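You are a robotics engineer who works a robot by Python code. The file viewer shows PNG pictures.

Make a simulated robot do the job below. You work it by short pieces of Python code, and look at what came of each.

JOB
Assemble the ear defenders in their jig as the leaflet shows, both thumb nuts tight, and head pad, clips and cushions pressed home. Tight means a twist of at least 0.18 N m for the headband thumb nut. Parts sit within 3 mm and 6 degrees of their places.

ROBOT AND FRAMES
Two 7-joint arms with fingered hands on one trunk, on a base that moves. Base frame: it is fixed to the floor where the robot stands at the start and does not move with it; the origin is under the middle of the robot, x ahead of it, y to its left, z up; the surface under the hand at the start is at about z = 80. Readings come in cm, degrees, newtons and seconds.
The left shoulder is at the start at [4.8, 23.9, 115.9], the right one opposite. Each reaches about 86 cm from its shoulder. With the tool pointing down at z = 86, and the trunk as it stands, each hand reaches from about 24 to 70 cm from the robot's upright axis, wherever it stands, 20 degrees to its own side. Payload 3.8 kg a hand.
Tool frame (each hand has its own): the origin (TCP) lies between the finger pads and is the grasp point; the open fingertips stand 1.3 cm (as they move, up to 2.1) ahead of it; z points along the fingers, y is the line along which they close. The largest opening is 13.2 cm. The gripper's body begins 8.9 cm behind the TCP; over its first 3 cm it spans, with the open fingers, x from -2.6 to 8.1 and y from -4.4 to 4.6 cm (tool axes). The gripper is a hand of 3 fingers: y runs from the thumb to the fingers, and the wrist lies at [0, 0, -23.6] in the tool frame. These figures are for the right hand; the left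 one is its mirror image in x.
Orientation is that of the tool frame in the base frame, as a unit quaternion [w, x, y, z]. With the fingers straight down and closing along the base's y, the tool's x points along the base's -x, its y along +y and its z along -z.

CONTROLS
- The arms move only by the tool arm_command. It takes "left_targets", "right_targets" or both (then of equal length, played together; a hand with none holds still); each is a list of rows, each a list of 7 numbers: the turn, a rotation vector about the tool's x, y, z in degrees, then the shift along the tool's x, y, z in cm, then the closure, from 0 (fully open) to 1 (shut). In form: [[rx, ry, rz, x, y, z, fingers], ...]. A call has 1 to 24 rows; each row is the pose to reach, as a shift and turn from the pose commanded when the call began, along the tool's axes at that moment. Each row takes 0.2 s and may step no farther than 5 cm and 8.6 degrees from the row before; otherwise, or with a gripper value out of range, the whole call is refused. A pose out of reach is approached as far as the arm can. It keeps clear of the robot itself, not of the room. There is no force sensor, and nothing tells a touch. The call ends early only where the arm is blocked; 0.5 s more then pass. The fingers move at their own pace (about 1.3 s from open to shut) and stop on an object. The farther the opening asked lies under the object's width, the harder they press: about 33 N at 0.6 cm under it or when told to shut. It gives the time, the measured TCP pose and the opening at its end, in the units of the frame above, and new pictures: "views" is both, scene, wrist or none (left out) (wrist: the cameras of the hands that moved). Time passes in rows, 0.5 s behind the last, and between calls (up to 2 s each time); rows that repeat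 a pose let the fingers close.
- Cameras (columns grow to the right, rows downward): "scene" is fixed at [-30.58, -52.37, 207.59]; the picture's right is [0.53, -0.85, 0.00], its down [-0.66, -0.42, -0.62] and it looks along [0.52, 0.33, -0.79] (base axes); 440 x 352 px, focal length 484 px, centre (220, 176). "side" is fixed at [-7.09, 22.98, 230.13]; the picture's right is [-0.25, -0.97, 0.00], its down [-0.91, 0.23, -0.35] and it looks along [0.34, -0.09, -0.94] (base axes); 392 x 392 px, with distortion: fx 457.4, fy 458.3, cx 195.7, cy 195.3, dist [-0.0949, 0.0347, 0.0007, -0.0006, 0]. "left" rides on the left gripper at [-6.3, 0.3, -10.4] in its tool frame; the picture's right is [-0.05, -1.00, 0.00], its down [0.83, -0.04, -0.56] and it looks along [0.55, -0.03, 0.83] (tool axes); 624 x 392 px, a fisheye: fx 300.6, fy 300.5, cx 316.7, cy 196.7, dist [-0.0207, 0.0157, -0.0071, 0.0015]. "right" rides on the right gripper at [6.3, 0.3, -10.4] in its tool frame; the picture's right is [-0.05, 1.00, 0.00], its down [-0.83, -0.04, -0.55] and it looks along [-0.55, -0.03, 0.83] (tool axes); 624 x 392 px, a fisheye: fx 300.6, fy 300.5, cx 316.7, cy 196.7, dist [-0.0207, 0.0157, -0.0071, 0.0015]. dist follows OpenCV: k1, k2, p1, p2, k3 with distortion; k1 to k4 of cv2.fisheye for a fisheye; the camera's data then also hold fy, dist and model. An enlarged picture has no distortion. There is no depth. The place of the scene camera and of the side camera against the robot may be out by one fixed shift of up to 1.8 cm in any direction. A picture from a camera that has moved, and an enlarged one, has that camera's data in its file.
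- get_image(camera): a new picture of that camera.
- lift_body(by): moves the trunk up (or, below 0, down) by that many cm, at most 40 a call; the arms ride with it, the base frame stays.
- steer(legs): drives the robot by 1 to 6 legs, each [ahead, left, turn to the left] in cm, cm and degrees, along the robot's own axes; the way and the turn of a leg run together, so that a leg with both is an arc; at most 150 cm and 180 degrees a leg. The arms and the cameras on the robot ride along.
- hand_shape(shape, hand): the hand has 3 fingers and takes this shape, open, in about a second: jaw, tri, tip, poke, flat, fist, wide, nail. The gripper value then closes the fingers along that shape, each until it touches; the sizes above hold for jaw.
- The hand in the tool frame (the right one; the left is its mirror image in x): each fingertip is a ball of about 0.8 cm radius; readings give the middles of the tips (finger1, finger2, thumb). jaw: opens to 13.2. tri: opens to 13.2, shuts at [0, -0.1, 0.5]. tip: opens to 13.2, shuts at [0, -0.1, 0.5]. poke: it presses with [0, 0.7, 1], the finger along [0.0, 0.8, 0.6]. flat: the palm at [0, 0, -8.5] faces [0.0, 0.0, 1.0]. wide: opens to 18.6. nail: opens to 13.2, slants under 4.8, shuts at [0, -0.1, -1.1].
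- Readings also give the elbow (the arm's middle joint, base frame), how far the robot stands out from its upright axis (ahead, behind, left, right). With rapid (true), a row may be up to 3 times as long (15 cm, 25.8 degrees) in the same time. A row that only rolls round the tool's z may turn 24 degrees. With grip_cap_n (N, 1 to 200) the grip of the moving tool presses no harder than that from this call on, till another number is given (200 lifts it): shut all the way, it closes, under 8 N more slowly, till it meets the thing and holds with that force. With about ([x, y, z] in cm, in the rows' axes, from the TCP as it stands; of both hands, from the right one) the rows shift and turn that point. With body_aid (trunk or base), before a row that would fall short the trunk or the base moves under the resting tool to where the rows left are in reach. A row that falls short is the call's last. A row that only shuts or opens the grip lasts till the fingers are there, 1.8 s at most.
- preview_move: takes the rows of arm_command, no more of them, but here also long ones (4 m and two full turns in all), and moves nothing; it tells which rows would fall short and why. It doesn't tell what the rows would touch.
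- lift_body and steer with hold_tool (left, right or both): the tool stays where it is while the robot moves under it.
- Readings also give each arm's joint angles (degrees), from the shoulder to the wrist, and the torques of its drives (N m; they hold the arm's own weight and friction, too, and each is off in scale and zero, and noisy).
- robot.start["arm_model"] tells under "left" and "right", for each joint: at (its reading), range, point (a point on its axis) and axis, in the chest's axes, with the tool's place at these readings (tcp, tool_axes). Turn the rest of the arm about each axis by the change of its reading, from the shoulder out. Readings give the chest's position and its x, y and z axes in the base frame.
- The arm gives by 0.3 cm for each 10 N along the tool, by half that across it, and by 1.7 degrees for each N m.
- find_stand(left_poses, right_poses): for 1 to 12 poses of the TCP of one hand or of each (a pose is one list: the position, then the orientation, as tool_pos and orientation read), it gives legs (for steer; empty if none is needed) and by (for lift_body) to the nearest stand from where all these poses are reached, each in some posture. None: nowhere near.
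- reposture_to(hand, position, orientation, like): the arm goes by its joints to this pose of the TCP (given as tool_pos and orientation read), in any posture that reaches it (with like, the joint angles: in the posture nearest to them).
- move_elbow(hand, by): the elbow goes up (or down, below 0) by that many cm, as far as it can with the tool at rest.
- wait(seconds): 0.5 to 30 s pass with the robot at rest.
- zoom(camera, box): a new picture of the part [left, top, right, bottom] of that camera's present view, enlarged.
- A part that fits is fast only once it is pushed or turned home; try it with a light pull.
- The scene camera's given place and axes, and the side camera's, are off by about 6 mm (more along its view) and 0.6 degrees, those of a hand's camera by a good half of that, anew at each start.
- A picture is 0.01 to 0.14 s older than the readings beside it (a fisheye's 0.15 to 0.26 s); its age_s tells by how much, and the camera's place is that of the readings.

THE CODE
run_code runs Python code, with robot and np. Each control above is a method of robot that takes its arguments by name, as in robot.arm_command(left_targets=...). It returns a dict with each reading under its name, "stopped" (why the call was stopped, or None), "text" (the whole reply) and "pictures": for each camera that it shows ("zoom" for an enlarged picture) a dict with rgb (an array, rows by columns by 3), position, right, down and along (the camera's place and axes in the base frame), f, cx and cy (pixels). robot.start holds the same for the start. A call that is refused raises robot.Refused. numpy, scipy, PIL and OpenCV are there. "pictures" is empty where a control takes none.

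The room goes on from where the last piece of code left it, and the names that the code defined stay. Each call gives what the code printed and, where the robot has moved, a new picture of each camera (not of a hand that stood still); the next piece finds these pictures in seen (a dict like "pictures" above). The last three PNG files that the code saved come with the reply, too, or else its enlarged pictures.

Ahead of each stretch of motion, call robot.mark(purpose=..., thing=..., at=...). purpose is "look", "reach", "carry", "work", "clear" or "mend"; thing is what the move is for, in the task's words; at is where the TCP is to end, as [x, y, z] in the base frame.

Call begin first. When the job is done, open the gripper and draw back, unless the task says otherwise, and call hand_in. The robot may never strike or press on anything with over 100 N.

Request:
begin()

```text
The code runs in /workdir/runs/start0.
t: 0.0
left_tool_pos: [43.32, 42.69, 100.5]
left_orientation: [0.0, 0.0, 1.0, -0.001]
left_gripper_width: 13.18
left_shape: jaw
left_fingertips: [[-1.21, 7.34, 0.48], [1.14, 7.38, 0.49], [-0.1, -7.34, 0.37]]
left_joint angles: [66.9, 93.9, -42.1, 102.0, -80.5, 95.3, -62.1]
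left_joint torques: [8.89, 9.35, 6.67, -1.06, 0.02, -0.02, -0.11]
left_elbow: [15.7, 54.28, 120.59]
right_tool_pos: [37.18, -0.85, 107.68]
right_orientation: [0.0, 0.001, 1.0, 0.0]
right_gripper_width: 13.15
right_shape: jaw
right_fingertips: [[1.16, 7.45, 0.53], [-1.2, 7.34, 0.6], [0.0, -7.46, 0.36]]
right_joint angles: [112.3, 41.7, -62.6, 107.3, 107.0, -99.8, 2.9]
right_joint torques: [15.76, 4.42, 4.41, -1.25, 0.18, 0.02, -0.13]
right_elbow: [35.78, -29.93, 125.08]
trunk travel left (down, up): [-45.2, 3.0]
robot x, y, heading: [0.22, 0.05, 0.1]
stands out: [52.1, 28.0, 60.8, 36.0]
chest position: [0.69, -0.05, 115.81]
chest axes: [[0.9674, 0.0, -0.2534], [0.0, 1.0, 0.0], [0.2534, 0.0, 0.9674]]
at 0 s; pictures: scene, right, left, side
```

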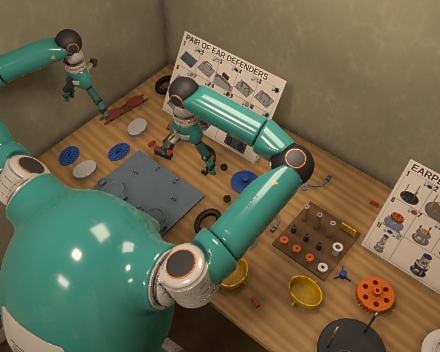

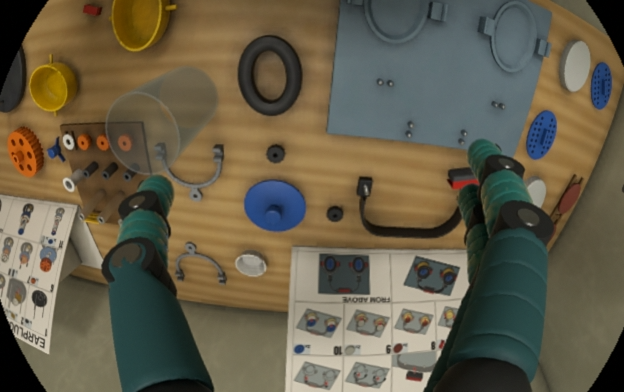

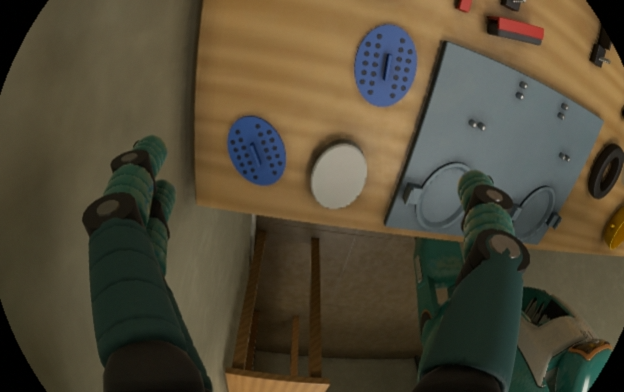

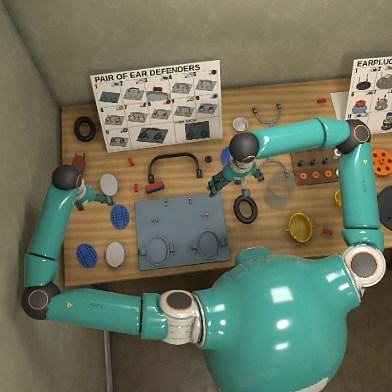

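```python
from PIL import Image
import cv2
def save(p,name,scale=1):
    im=Image.fromarray(p['rgb'] if isinstance(p,dict) else p)
    if scale!=1: im=im.resize((int(im.width*scale),int(im.height*scale)),Image.LANCZOS)
    im.save(name)
r=robot.zoom(camera='side',box=[85,55,230,160])
print(r['text'])
p=r['pictures']['zoom']; print({k:v for k,v in p.items() if k!='rgb'}, p['rgb'].shape)
save(p,'a.png')
r=robot.zoom(camera='scene',box=[160,25,295,165]); save(r['pictures']['zoom'],'b.png')
print(robot.start.keys())
print(robot.start['arm_model'])
```

```text
2.67 times; it has an f, cx and cy of its own
{'position': array([ -7.09,  22.98, 230.13]), 'right': array([-0.2505, -0.9681,  0.    ]), 'down': array([-0.9066,  0.2346, -0.3507]), 'along': array([ 0.3395, -0.0878, -0.9365]), 'f': 1220.4, 'cx': 299.4, 'cy': 432.5, 'age_s': 0.11} (392, 392, 3)
dict_keys(['stopped', 'text', 't', 'left_tool_pos', 'left_orientation', 'left_gripper_width', 'left_shape', 'left_fingertips', 'left_joint angles', 'left_joint torques', 'left_elbow', 'right_tool_pos', 'right_orientation', 'right_gripper_width', 'right_shape', 'right_fingertips', 'right_joint angles', 'right_joint torques', 'right_elbow', 'trunk travel left (down, up)', 'robot x, y, heading', 'stands out', 'chest position', 'chest axes', 'pictures', 'arm_model'])
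{'left': {'at': [66.93, 93.91, -42.13, 101.97, -80.48, 95.26, -62.11], 'range': [[-66.0, 170.0], [-23.0, 147.0], [-147.0, 147.0], [2.0, 144.0], [-164.0, 164.0], [-115.0, 115.0], [-172.0, 172.0]], 'point': [[2.0, 17.39, 0.0], [3.88, 23.92, 1.19], [5.92, 33.17, 3.14], [13.32, 53.95, 8.76], [22.37, 52.12, 12.53], [39.13, 42.69, 18.85], [40.52, 42.69, 13.53]], 'axis': [[0.0, -0.9553, -0.2955], [0.3919, -0.2719, 0.8789], [-0.2112, -0.9564, -0.2017], [0.4011, 0.1033, -0.9102], [-0.8281, 0.4656, -0.3121], [0.4525, 0.8839, 0.1181], [-0.2536, 0.0006, 0.9673]], 'slides': [False, False, False, False, False, False, False], 'tcp': [45.12, 42.68, -4.01], 'tool_axes': [[-0.9673, -0.0002, -0.2536], [-0.0001, 1.0, -0.0006], [0.2536, -0.0006, -0.9673]]}, 'right': {'at': [112.29, 41.71, -62.63, 107.26, 107.03, -99.83, 2.91], 'range': [[-66.0, 170.0], [-23.0, 147.0], [-147.0, 147.0], [2.0, 144.0], [-164.0, 164.0], [-115.0, 115.0], [-172.0, 172.0]], 'point': [[2.0, -17.39, 0.0], [3.89, -23.46, 2.69], [12.03, -26.31, 7.06], [31.52, -30.18, 18.16], [33.18, -20.81, 21.16], [31.35, -0.9, 24.27], [32.74, -0.9, 18.95]], 'axis': [[0.0, -0.9553, 0.2955], [0.3793, -0.2734, -0.884], [0.8419, -0.2945, 0.4523], [-0.5134, -0.1782, 0.8395], [-0.0907, 0.984, 0.1534], [0.9663, 0.0497, 0.2526], [0.2529, 0.0006, -0.9675]], 'slides': [False, False, False, False, False, False, False], 'tcp': [37.32, -0.89, 1.4], 'tool_axes': [[-0.9675, 0.0011, -0.2529], [0.0009, 1.0, 0.0009], [0.2529, 0.0006, -0.9675]]}}
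at 0 s; pictures: a.png, b.png
```

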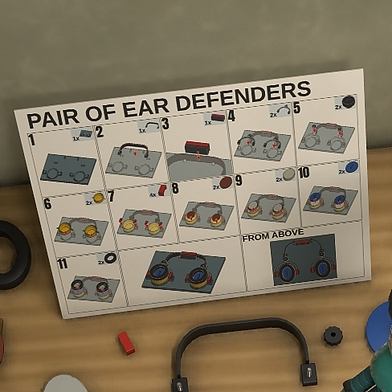

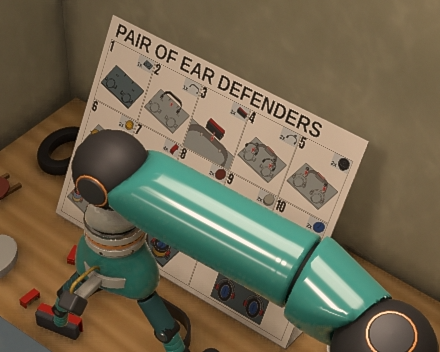

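```python
def Z(cam,box,name=None,scale=2):
    r=robot.zoom(camera=cam,box=box); p=r['pictures']['zoom']
    if name: save(p,name,scale)
    return p
Z('side',[92,80,157,145],'a.png',2.5)
Z('side',[135,65,200,130],'b.png',2.5)
Z('side',[160,60,225,125],'c.png',2.5)
```

```text
at 0 s; pictures: a.png, b.png, c.png
```

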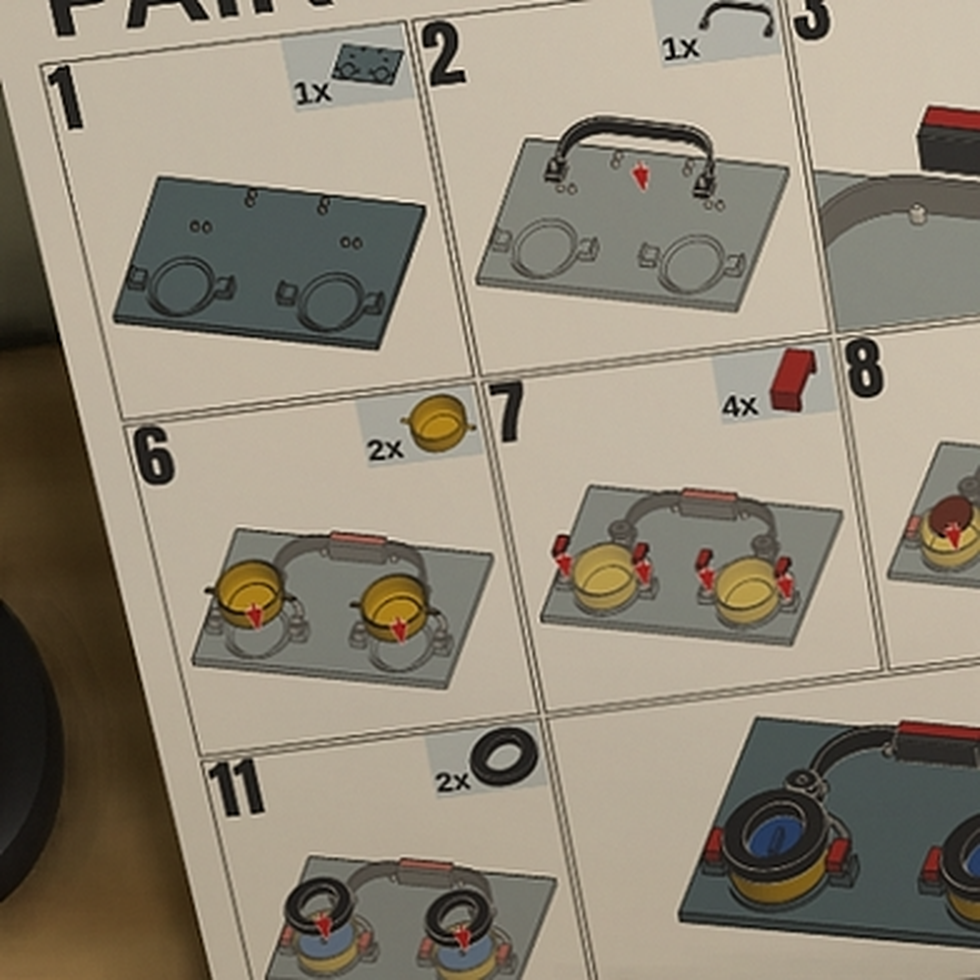

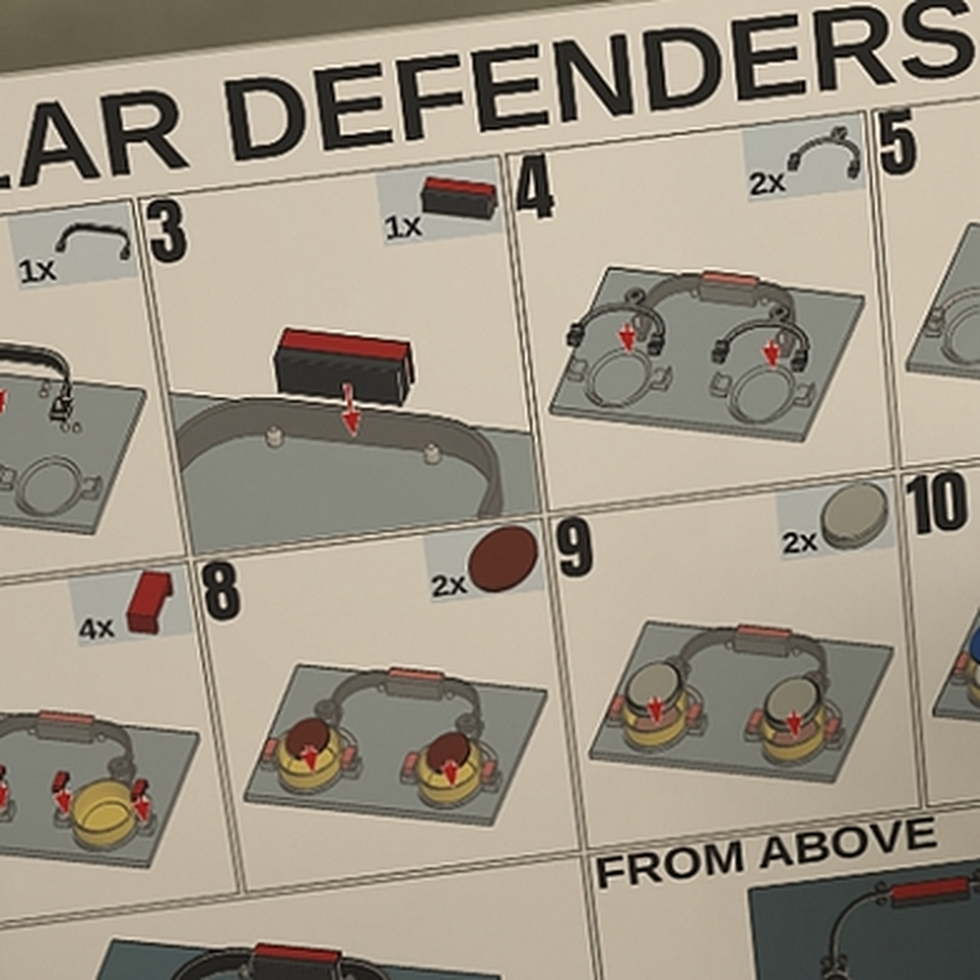

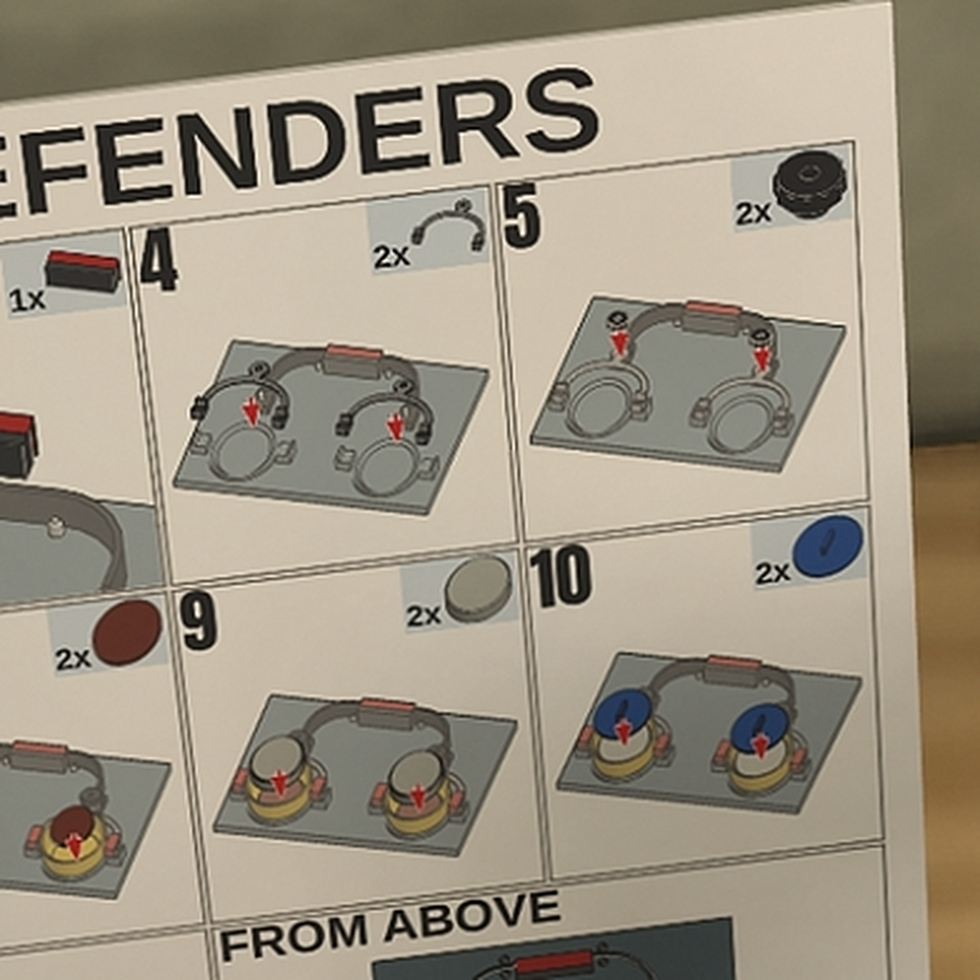

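```python
Z('side',[125,100,190,165],'a.png',2.5)
Z('side',[160,95,225,160],'b.png',2.5)
Z('right',[285,235,485,392],'c.png',2)
```

```text
at 0 s; pictures: a.png, b.png, c.png
```

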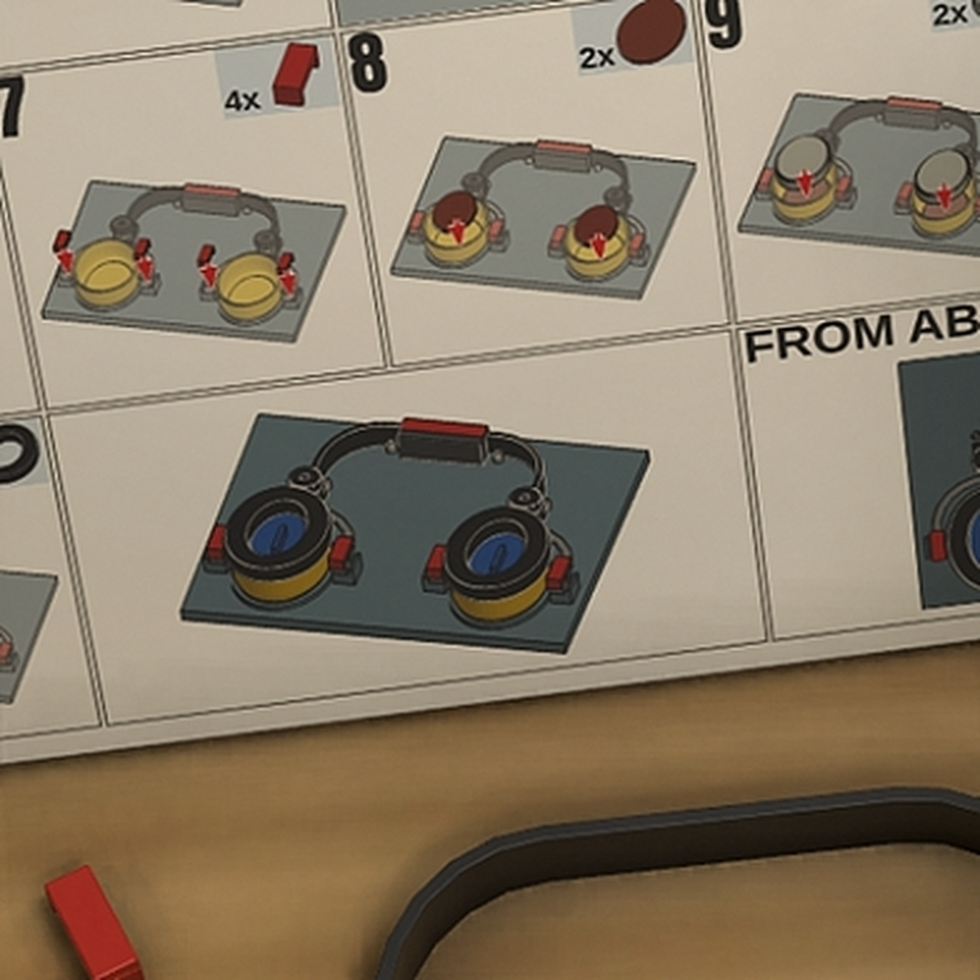

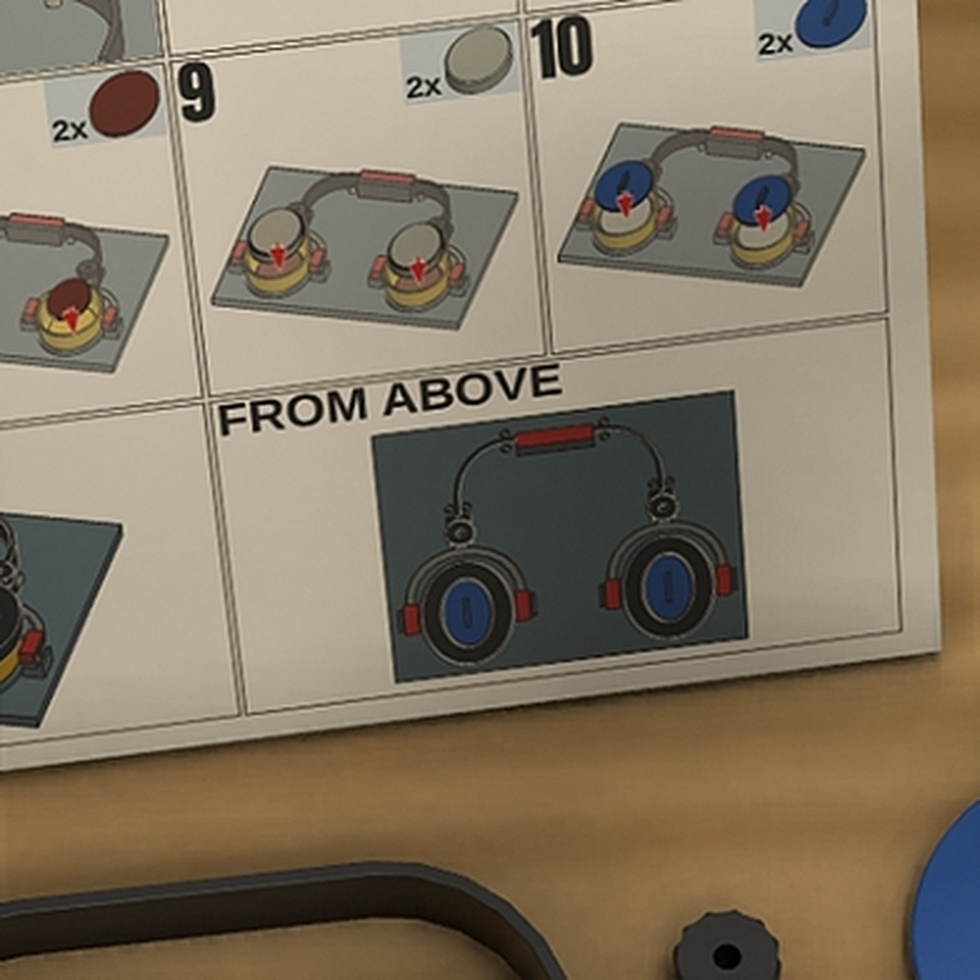

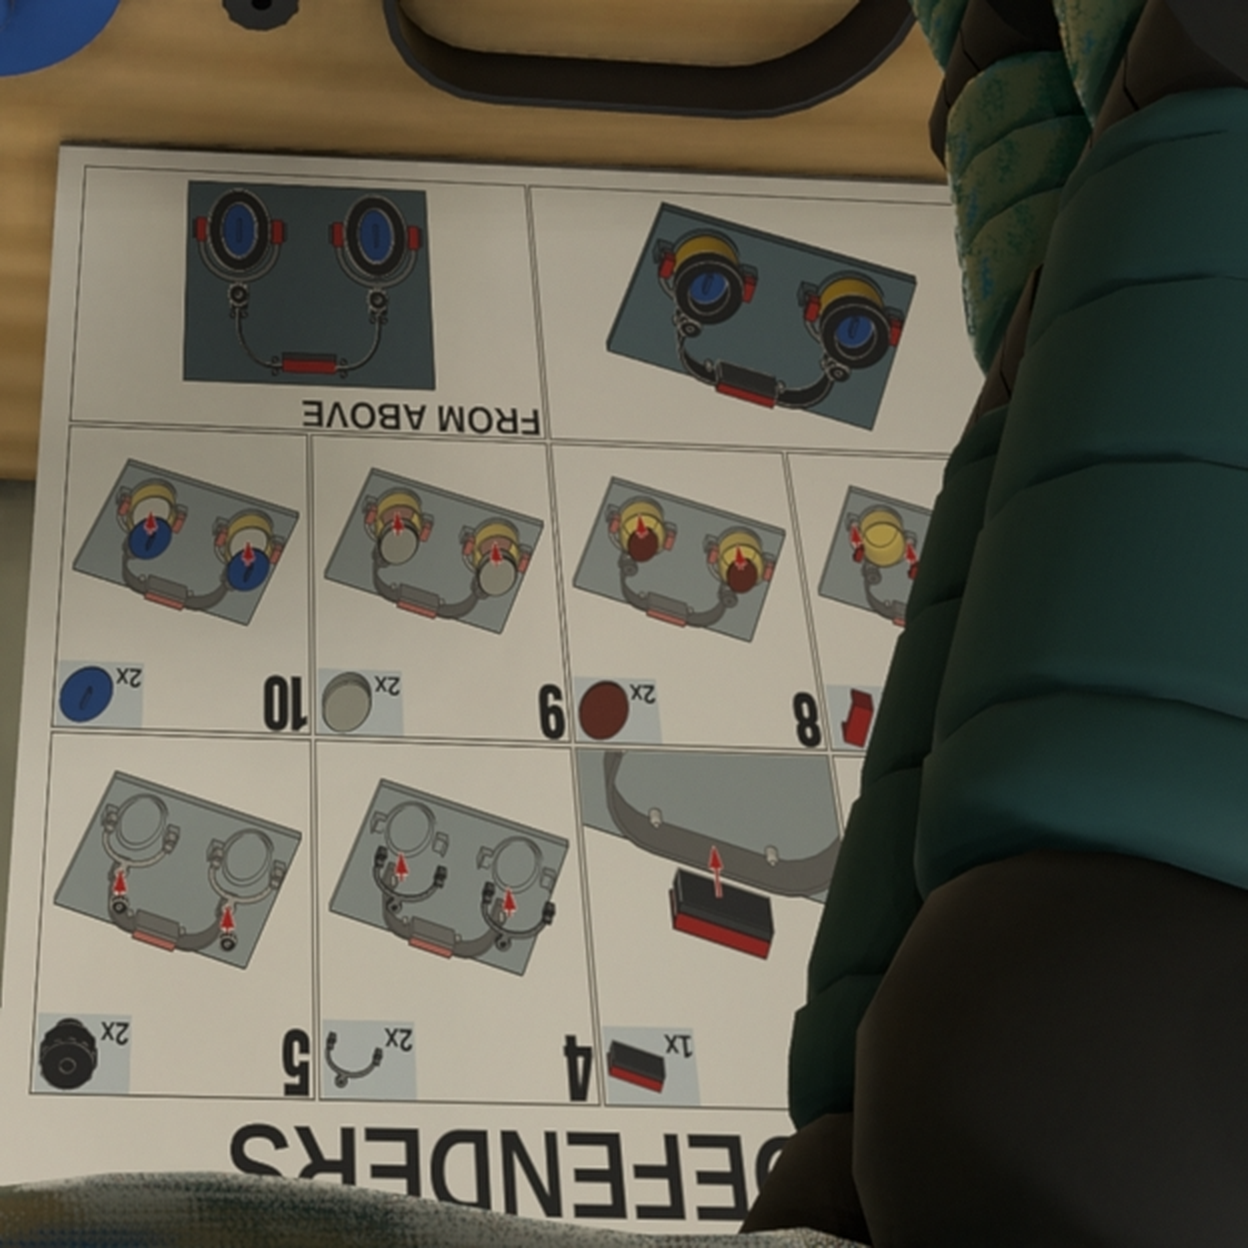

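```python
Z('side',[55,105,185,235],'a.png',2.5)
Z('side',[60,170,190,300],'b.png',2.5)
Z('side',[205,90,365,250],'c.png',2.5)
```

```text
at 0 s; pictures: a.png, b.png, c.png
```

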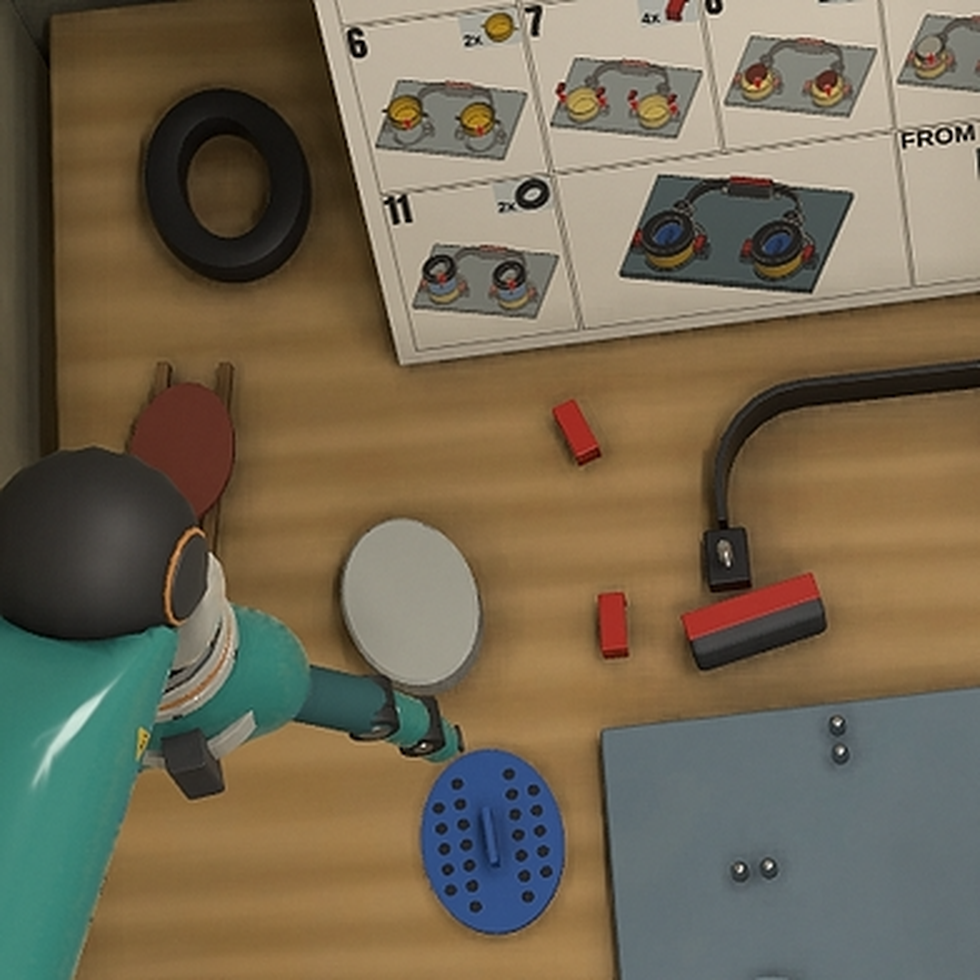

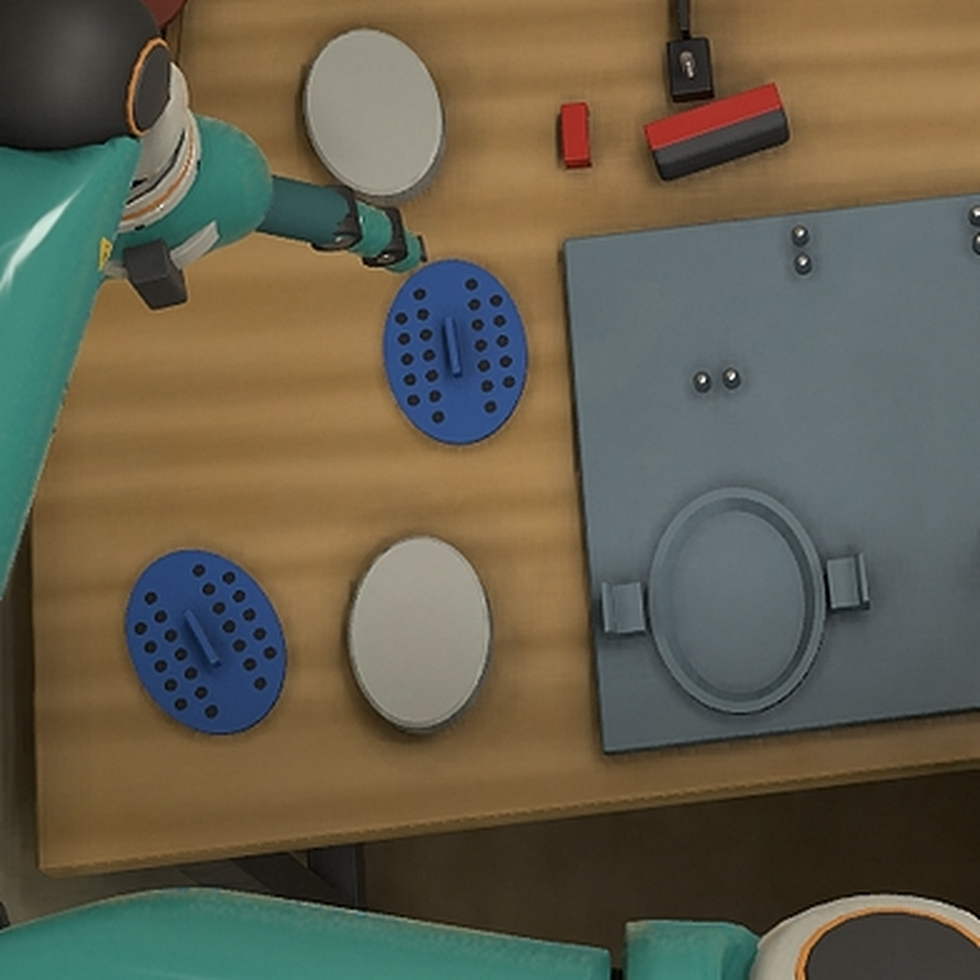

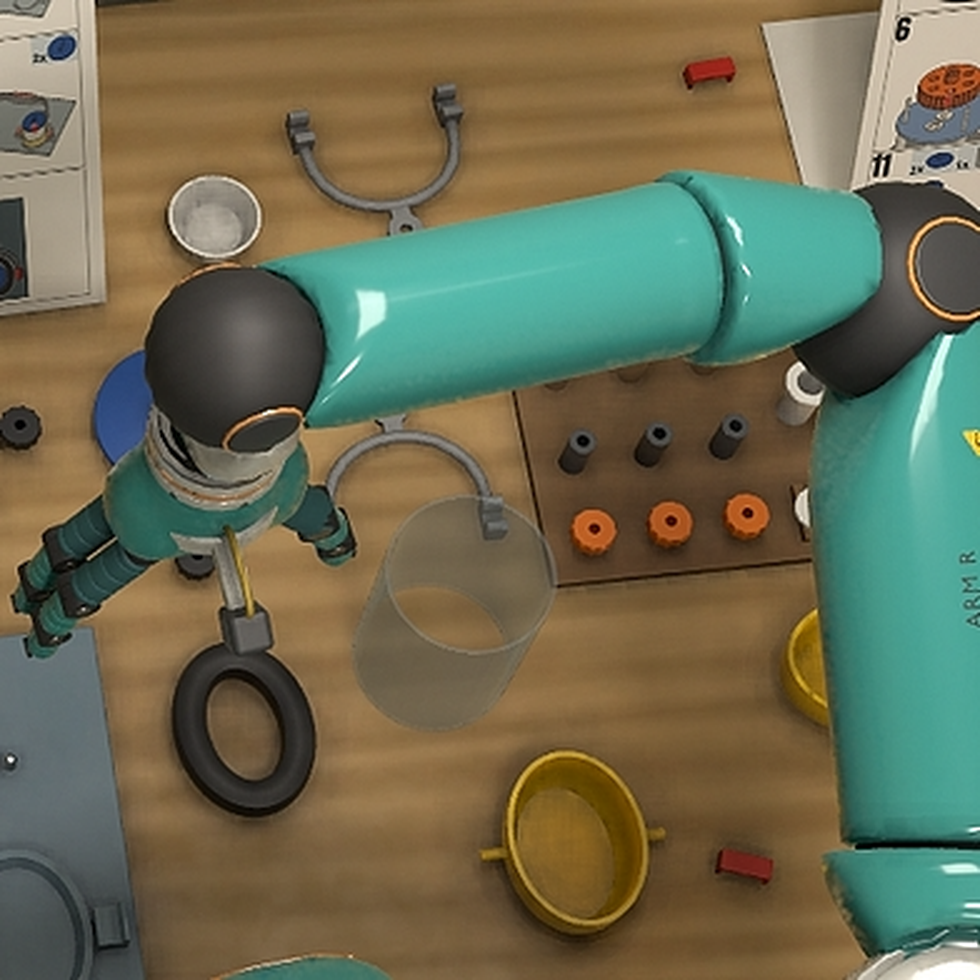

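```python
Z('right',[320,0,560,160],'a.png',1.6)
Z('right',[130,120,300,300],'b.png',1.6)
Z('right',[340,140,500,260],'c.png',1.6)
```

```text
at 0 s; pictures: a.png, b.png, c.png
```

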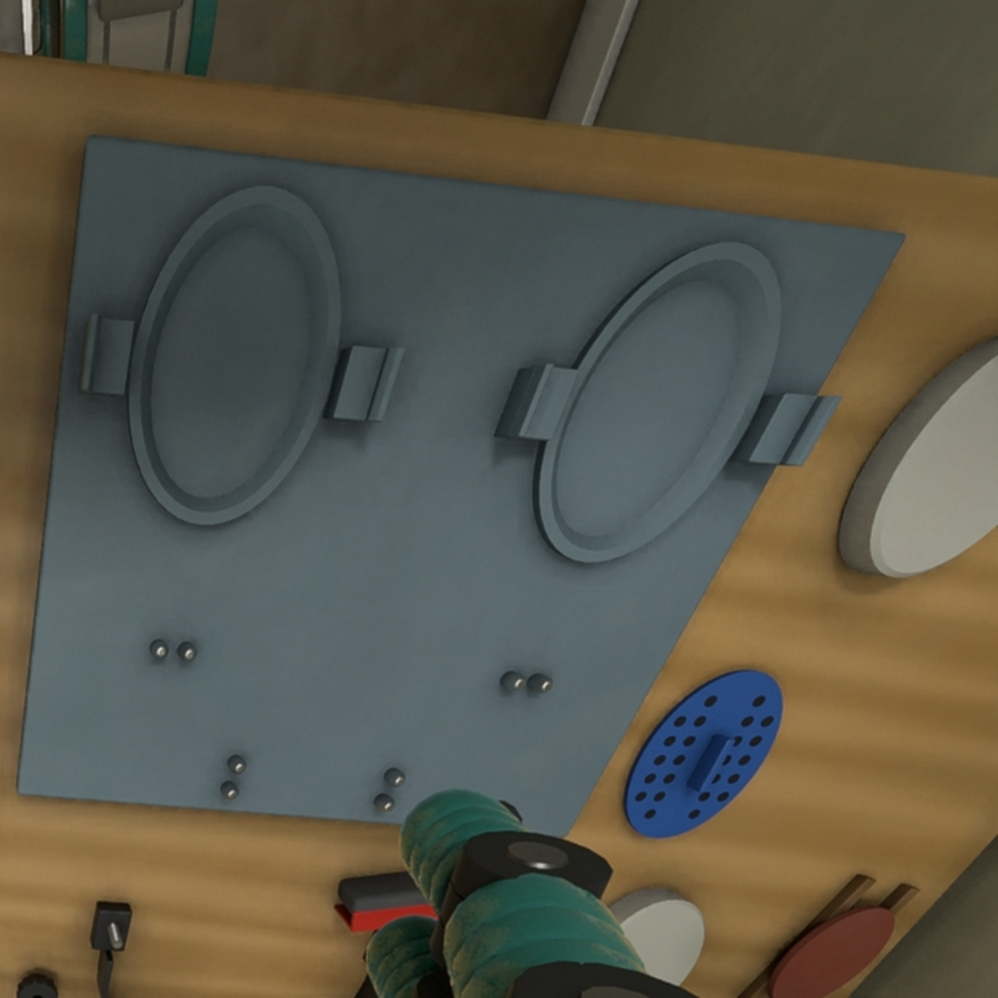

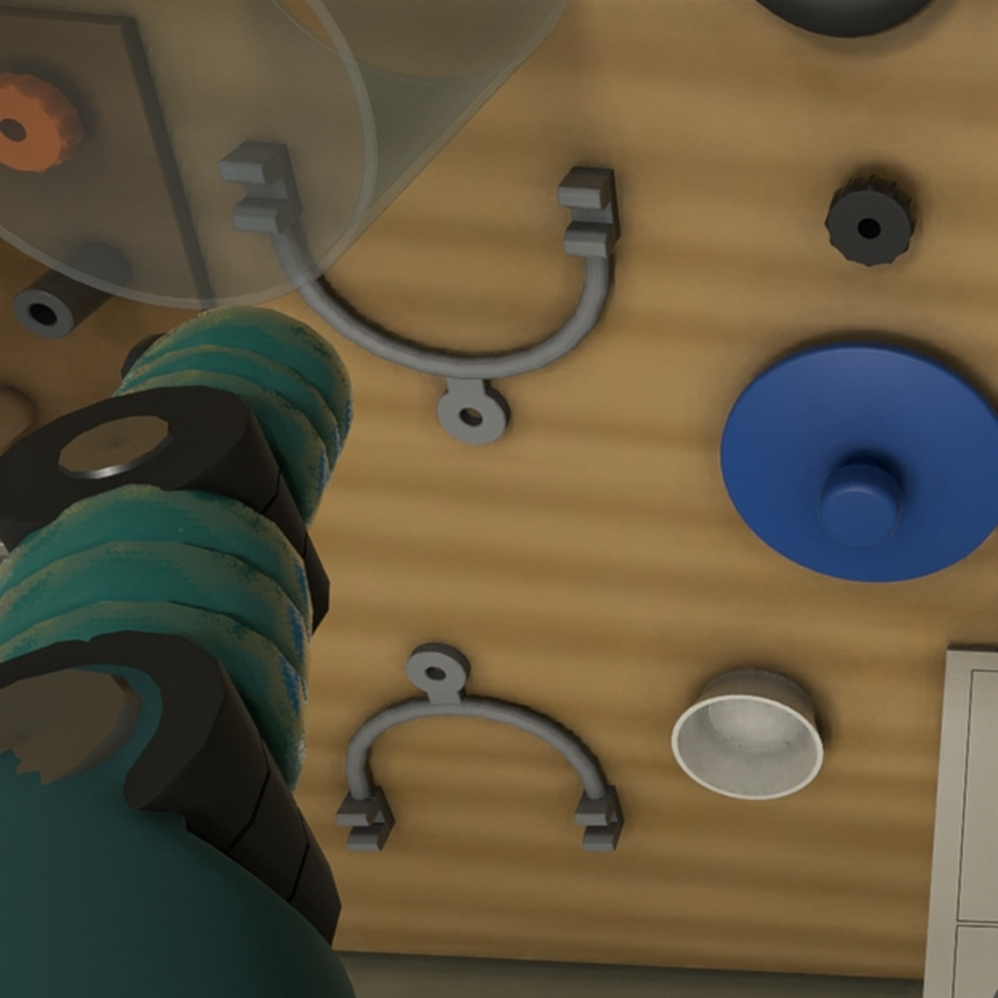

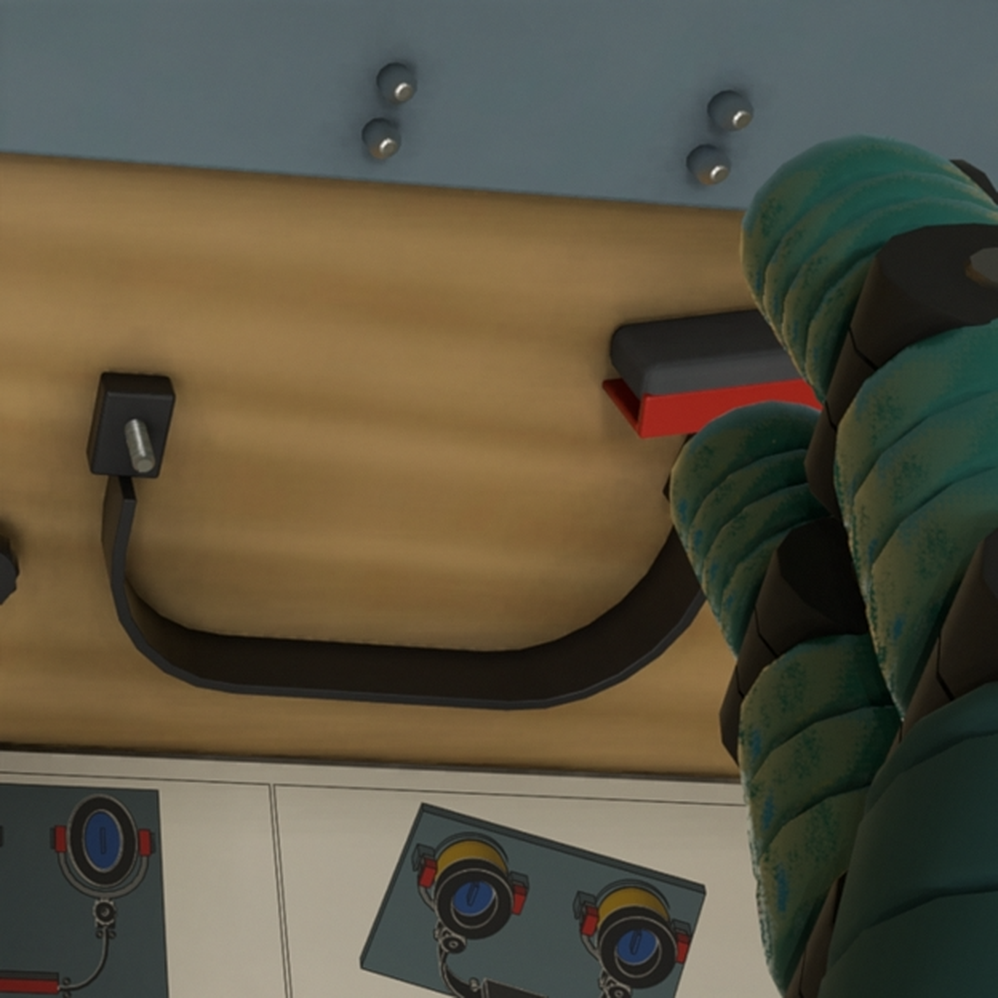

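```python
Z('scene',[50,80,170,190],'a.png',2.5)
Z('scene',[90,140,215,240],'b.png',2.5)
Z('scene',[210,160,390,320],'c.png',2.5)
```

```text
at 0 s; pictures: a.png, b.png, c.png
```

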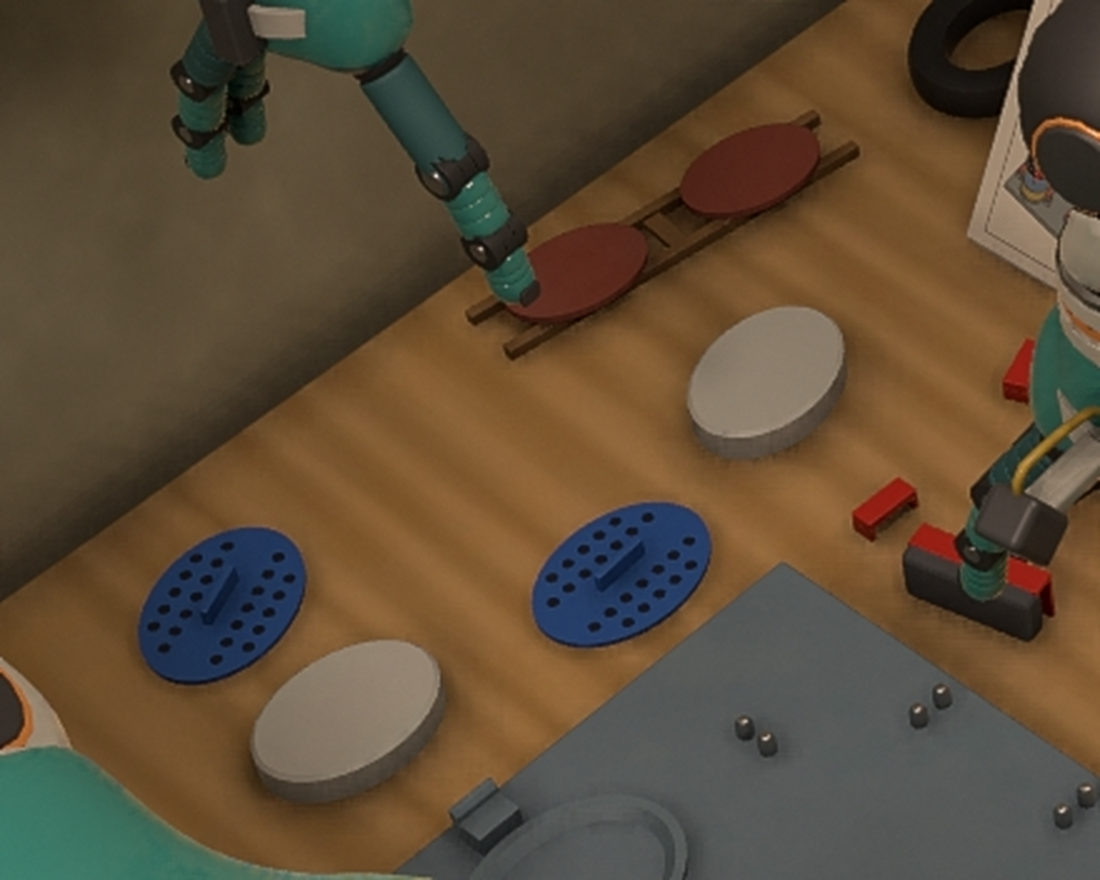

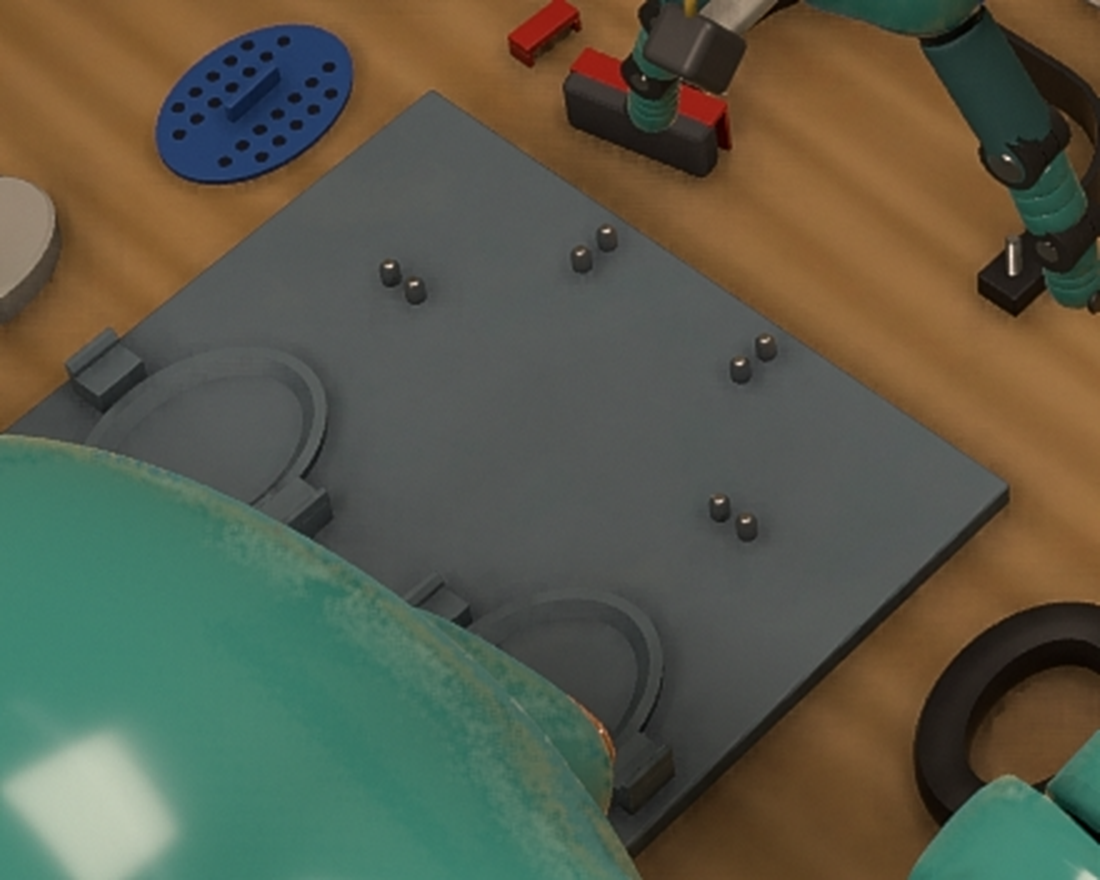

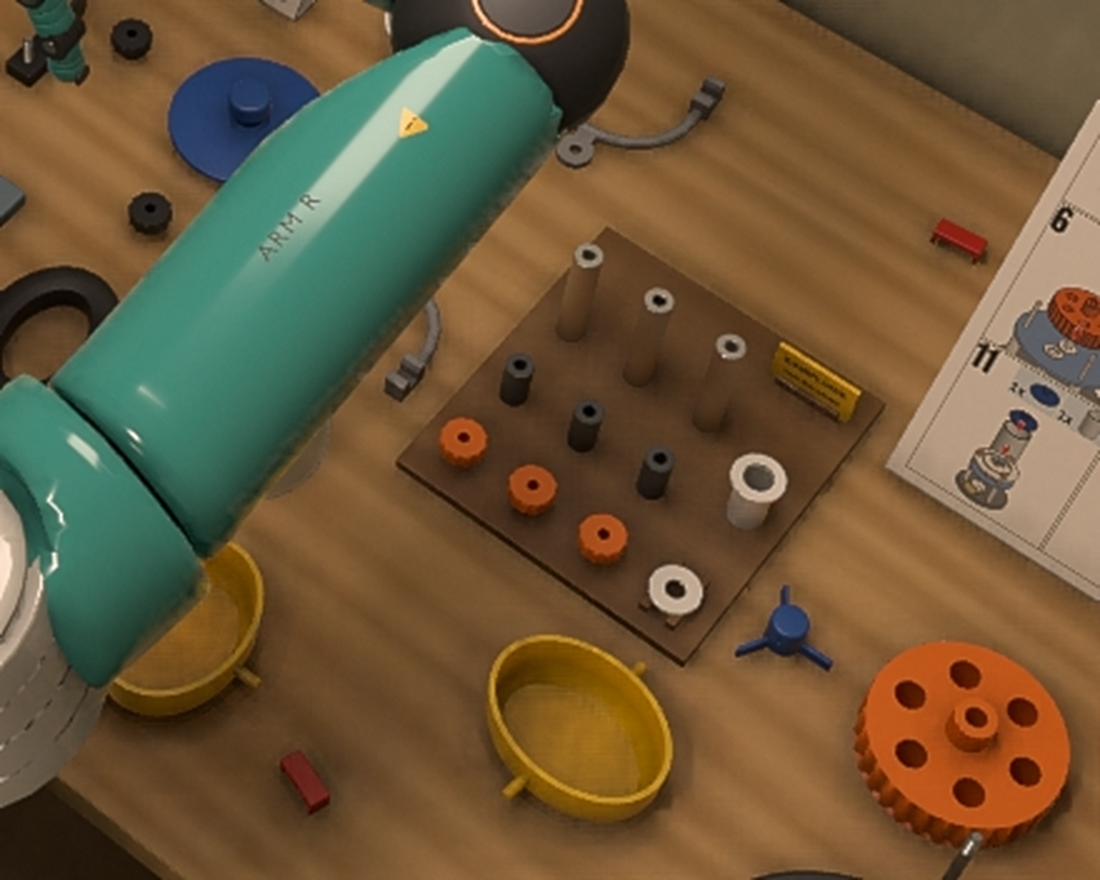

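```python
from scipy.spatial.transform import Rotation as Rot
from scipy.optimize import least_squares
from PIL import ImageDraw, ImageFont
np.set_printoptions(precision=3,suppress=True,linewidth=160)
def camR(p): return np.array([p['right'],p['down'],p['along']]).T
def proj(p,X):
    X=np.asarray(X,float); R=camR(p); c=(X-p['position'])@R
    x=c[...,0]/c[...,2]; y=c[...,1]/c[...,2]
    f=p['f']; fy=p.get('fy',f)
    if p.get('dist') is not None:
        d=p['dist']
        if p.get('model','')=='fisheye' or len(d)==4:
            r=np.hypot(c[...,0],c[...,1]); th=np.arctan2(r,c[...,2]); td=th*(1+d[0]*th**2+d[1]*th**4+d[2]*th**6+d[3]*th**8)
            x=td*c[...,0]/np.maximum(r,1e-9); y=td*c[...,1]/np.maximum(r,1e-9)
        else:
            r2=x*x+y*y; k=1+d[0]*r2+d[1]*r2**2+d[4]*r2**3
            x,y=x*k+2*d[2]*x*y+d[3]*(r2+2*x*x), y*k+d[2]*(r2+2*y*y)+2*d[3]*x*y
    return np.stack([p['cx']+f*x,p['cy']+fy*y],-1)
def ray(p,u,v):
    f=p['f']; fy=p.get('fy',f)
    x=(u-p['cx'])/f; y=(v-p['cy'])/fy
    if p.get('dist') is not None:
        d=np.array(p['dist'],float)
        if len(d)==4:
            td=np.hypot(x,y); th=td
            for _ in range(20): th=td/(1+d[0]*th**2+d[1]*th**4+d[2]*th**6+d[3]*th**8)
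            c=np.array([np.sin(th)*x/max(td,1e-9),np.sin(th)*y/max(td,1e-9),np.cos(th)])
        else:
            q=cv2.undistortPoints(np.array([[[x,y]]]),np.eye(3),d)[0,0]; c=np.array([q[0],q[1],1])
    else: c=np.array([x,y,1.])
    w=camR(p)@c; return w/np.linalg.norm(w)
def onz(p,u,v,z):
    d=ray(p,u,v); return p['position']+d*(z-p['position'][2])/d[2]
for k,p in robot.start['pictures'].items(): print(k,{a:b for a,b in p.items() if a!='rgb'})
def ortho(p,c,half,z,ppc=20,grid=1):
    # top view: up=+x, left=+y
    hx,hy=(half,half) if np.isscalar(half) else half
    H=int(2*hx*ppc); W=int(2*hy*ppc)
    jj,ii=np.meshgrid(np.arange(W),np.arange(H))
    X=np.stack([c[0]+hx-(ii+.5)/ppc,c[1]+hy-(jj+.5)/ppc,np.full(ii.shape,z)],-1)
    uv=proj(p,X).astype(np.float32)
    return cv2.remap(p['rgb'],uv[...,0]-PO,uv[...,1]-PO,cv2.INTER_CUBIC)
PO=0.5
font=ImageFont.load_default(size=14)
def gridim(im,c,half,ppc,step=1,lines=True):
    hx,hy=(half,half) if np.isscalar(half) else half
    I=Image.fromarray(im).convert('RGB'); d=ImageDraw.Draw(I,'RGBA')
    for x in np.arange(np.ceil((c[0]-hx)/step)*step,c[0]+hx,step):
        v=(c[0]+hx-x)*ppc
        if lines: d.line([(0,v),(I.width,v)],fill=(255,255,255,50))
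        d.text((2,v-7),f'{x:g}',fill=(255,255,0,255),font=font)
    for y in np.arange(np.ceil((c[1]-hy)/step)*step,c[1]+hy,step):
        u=(c[1]+hy-y)*ppc
        if lines: d.line([(u,0),(u,I.height)],fill=(255,255,255,50))
        d.text((u-8,2),f'{y:g}',fill=(255,255,0,255),font=font)
    return I
def zoomat(cam,X,w,base=None):
    p=robot.get_image(camera=cam)['pictures'][cam] if base is None else base
    u,v=proj(p,X); H,W=p['rgb'].shape[:2]; h=w*H/W if cam=='scene' else w
    l=float(np.clip(u-w/2,0,W-w)); t=float(np.clip(v-h/2,0,H-h))
    return robot.zoom(camera=cam,box=[l,t,l+w,t+h])['pictures']['zoom']
S0=robot.start['pictures']
ps=Z('side',[0,0,392,392]); 
gridim(ortho(S0['side'],[50,0],[35,65],80,10),[50,0],[35,65],10,5).save('a.png')
gridim(ortho(S0['scene'],[50,0],[35,65],80,10),[50,0],[35,65],10,5).save('b.png')
gridim(ortho(S0['right'],[50,0],[35,65],80,10),[50,0],[35,65],10,5).save('c.png')
```

```text
scene {'position': array([-30.58, -52.37, 207.59]), 'right': array([ 0.533, -0.846,  0.   ]), 'down': array([-0.664, -0.418, -0.62 ]), 'along': array([ 0.524,  0.33 , -0.785]), 'f': 483.6, 'cx': 220.0, 'cy': 176.0, 'age_s': 0.073}
right {'position': array([ 30.79,  -0.63, 117.87]), 'right': array([0.054, 0.999, 0.001]), 'down': array([ 0.83 , -0.046,  0.555]), 'along': array([ 0.554, -0.03 , -0.832]), 'f': 300.6, 'cx': 316.7, 'cy': 196.7, 'fy': 300.5, 'dist': array([-0.021,  0.016, -0.007,  0.002]), 'model': 'fisheye', 'age_s': 0.206}
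left {'position': array([ 49.56,  42.96, 110.72]), 'right': array([ 0.053, -0.999,  0.001]), 'down': array([-0.831, -0.043,  0.555]), 'along': array([-0.554, -0.03 , -0.832]), 'f': 300.6, 'cx': 316.7, 'cy': 196.7, 'fy': 300.5, 'dist': array([-0.021,  0.016, -0.007,  0.002]), 'model': 'fisheye', 'age_s': 0.179}
side {'position': array([ -7.09,  22.98, 230.13]), 'right': array([-0.251, -0.968,  0.   ]), 'down': array([-0.907,  0.235, -0.351]), 'along': array([ 0.34 , -0.088, -0.936]), 'f': 457.4, 'cx': 195.7, 'cy': 195.3, 'fy': 458.3, 'dist': array([-0.095,  0.035,  0.001, -0.001,  0.   ]), 'model': 'radial', 'age_s': 0.11}
at 0 s; pictures: a.png, b.png, c.png
```

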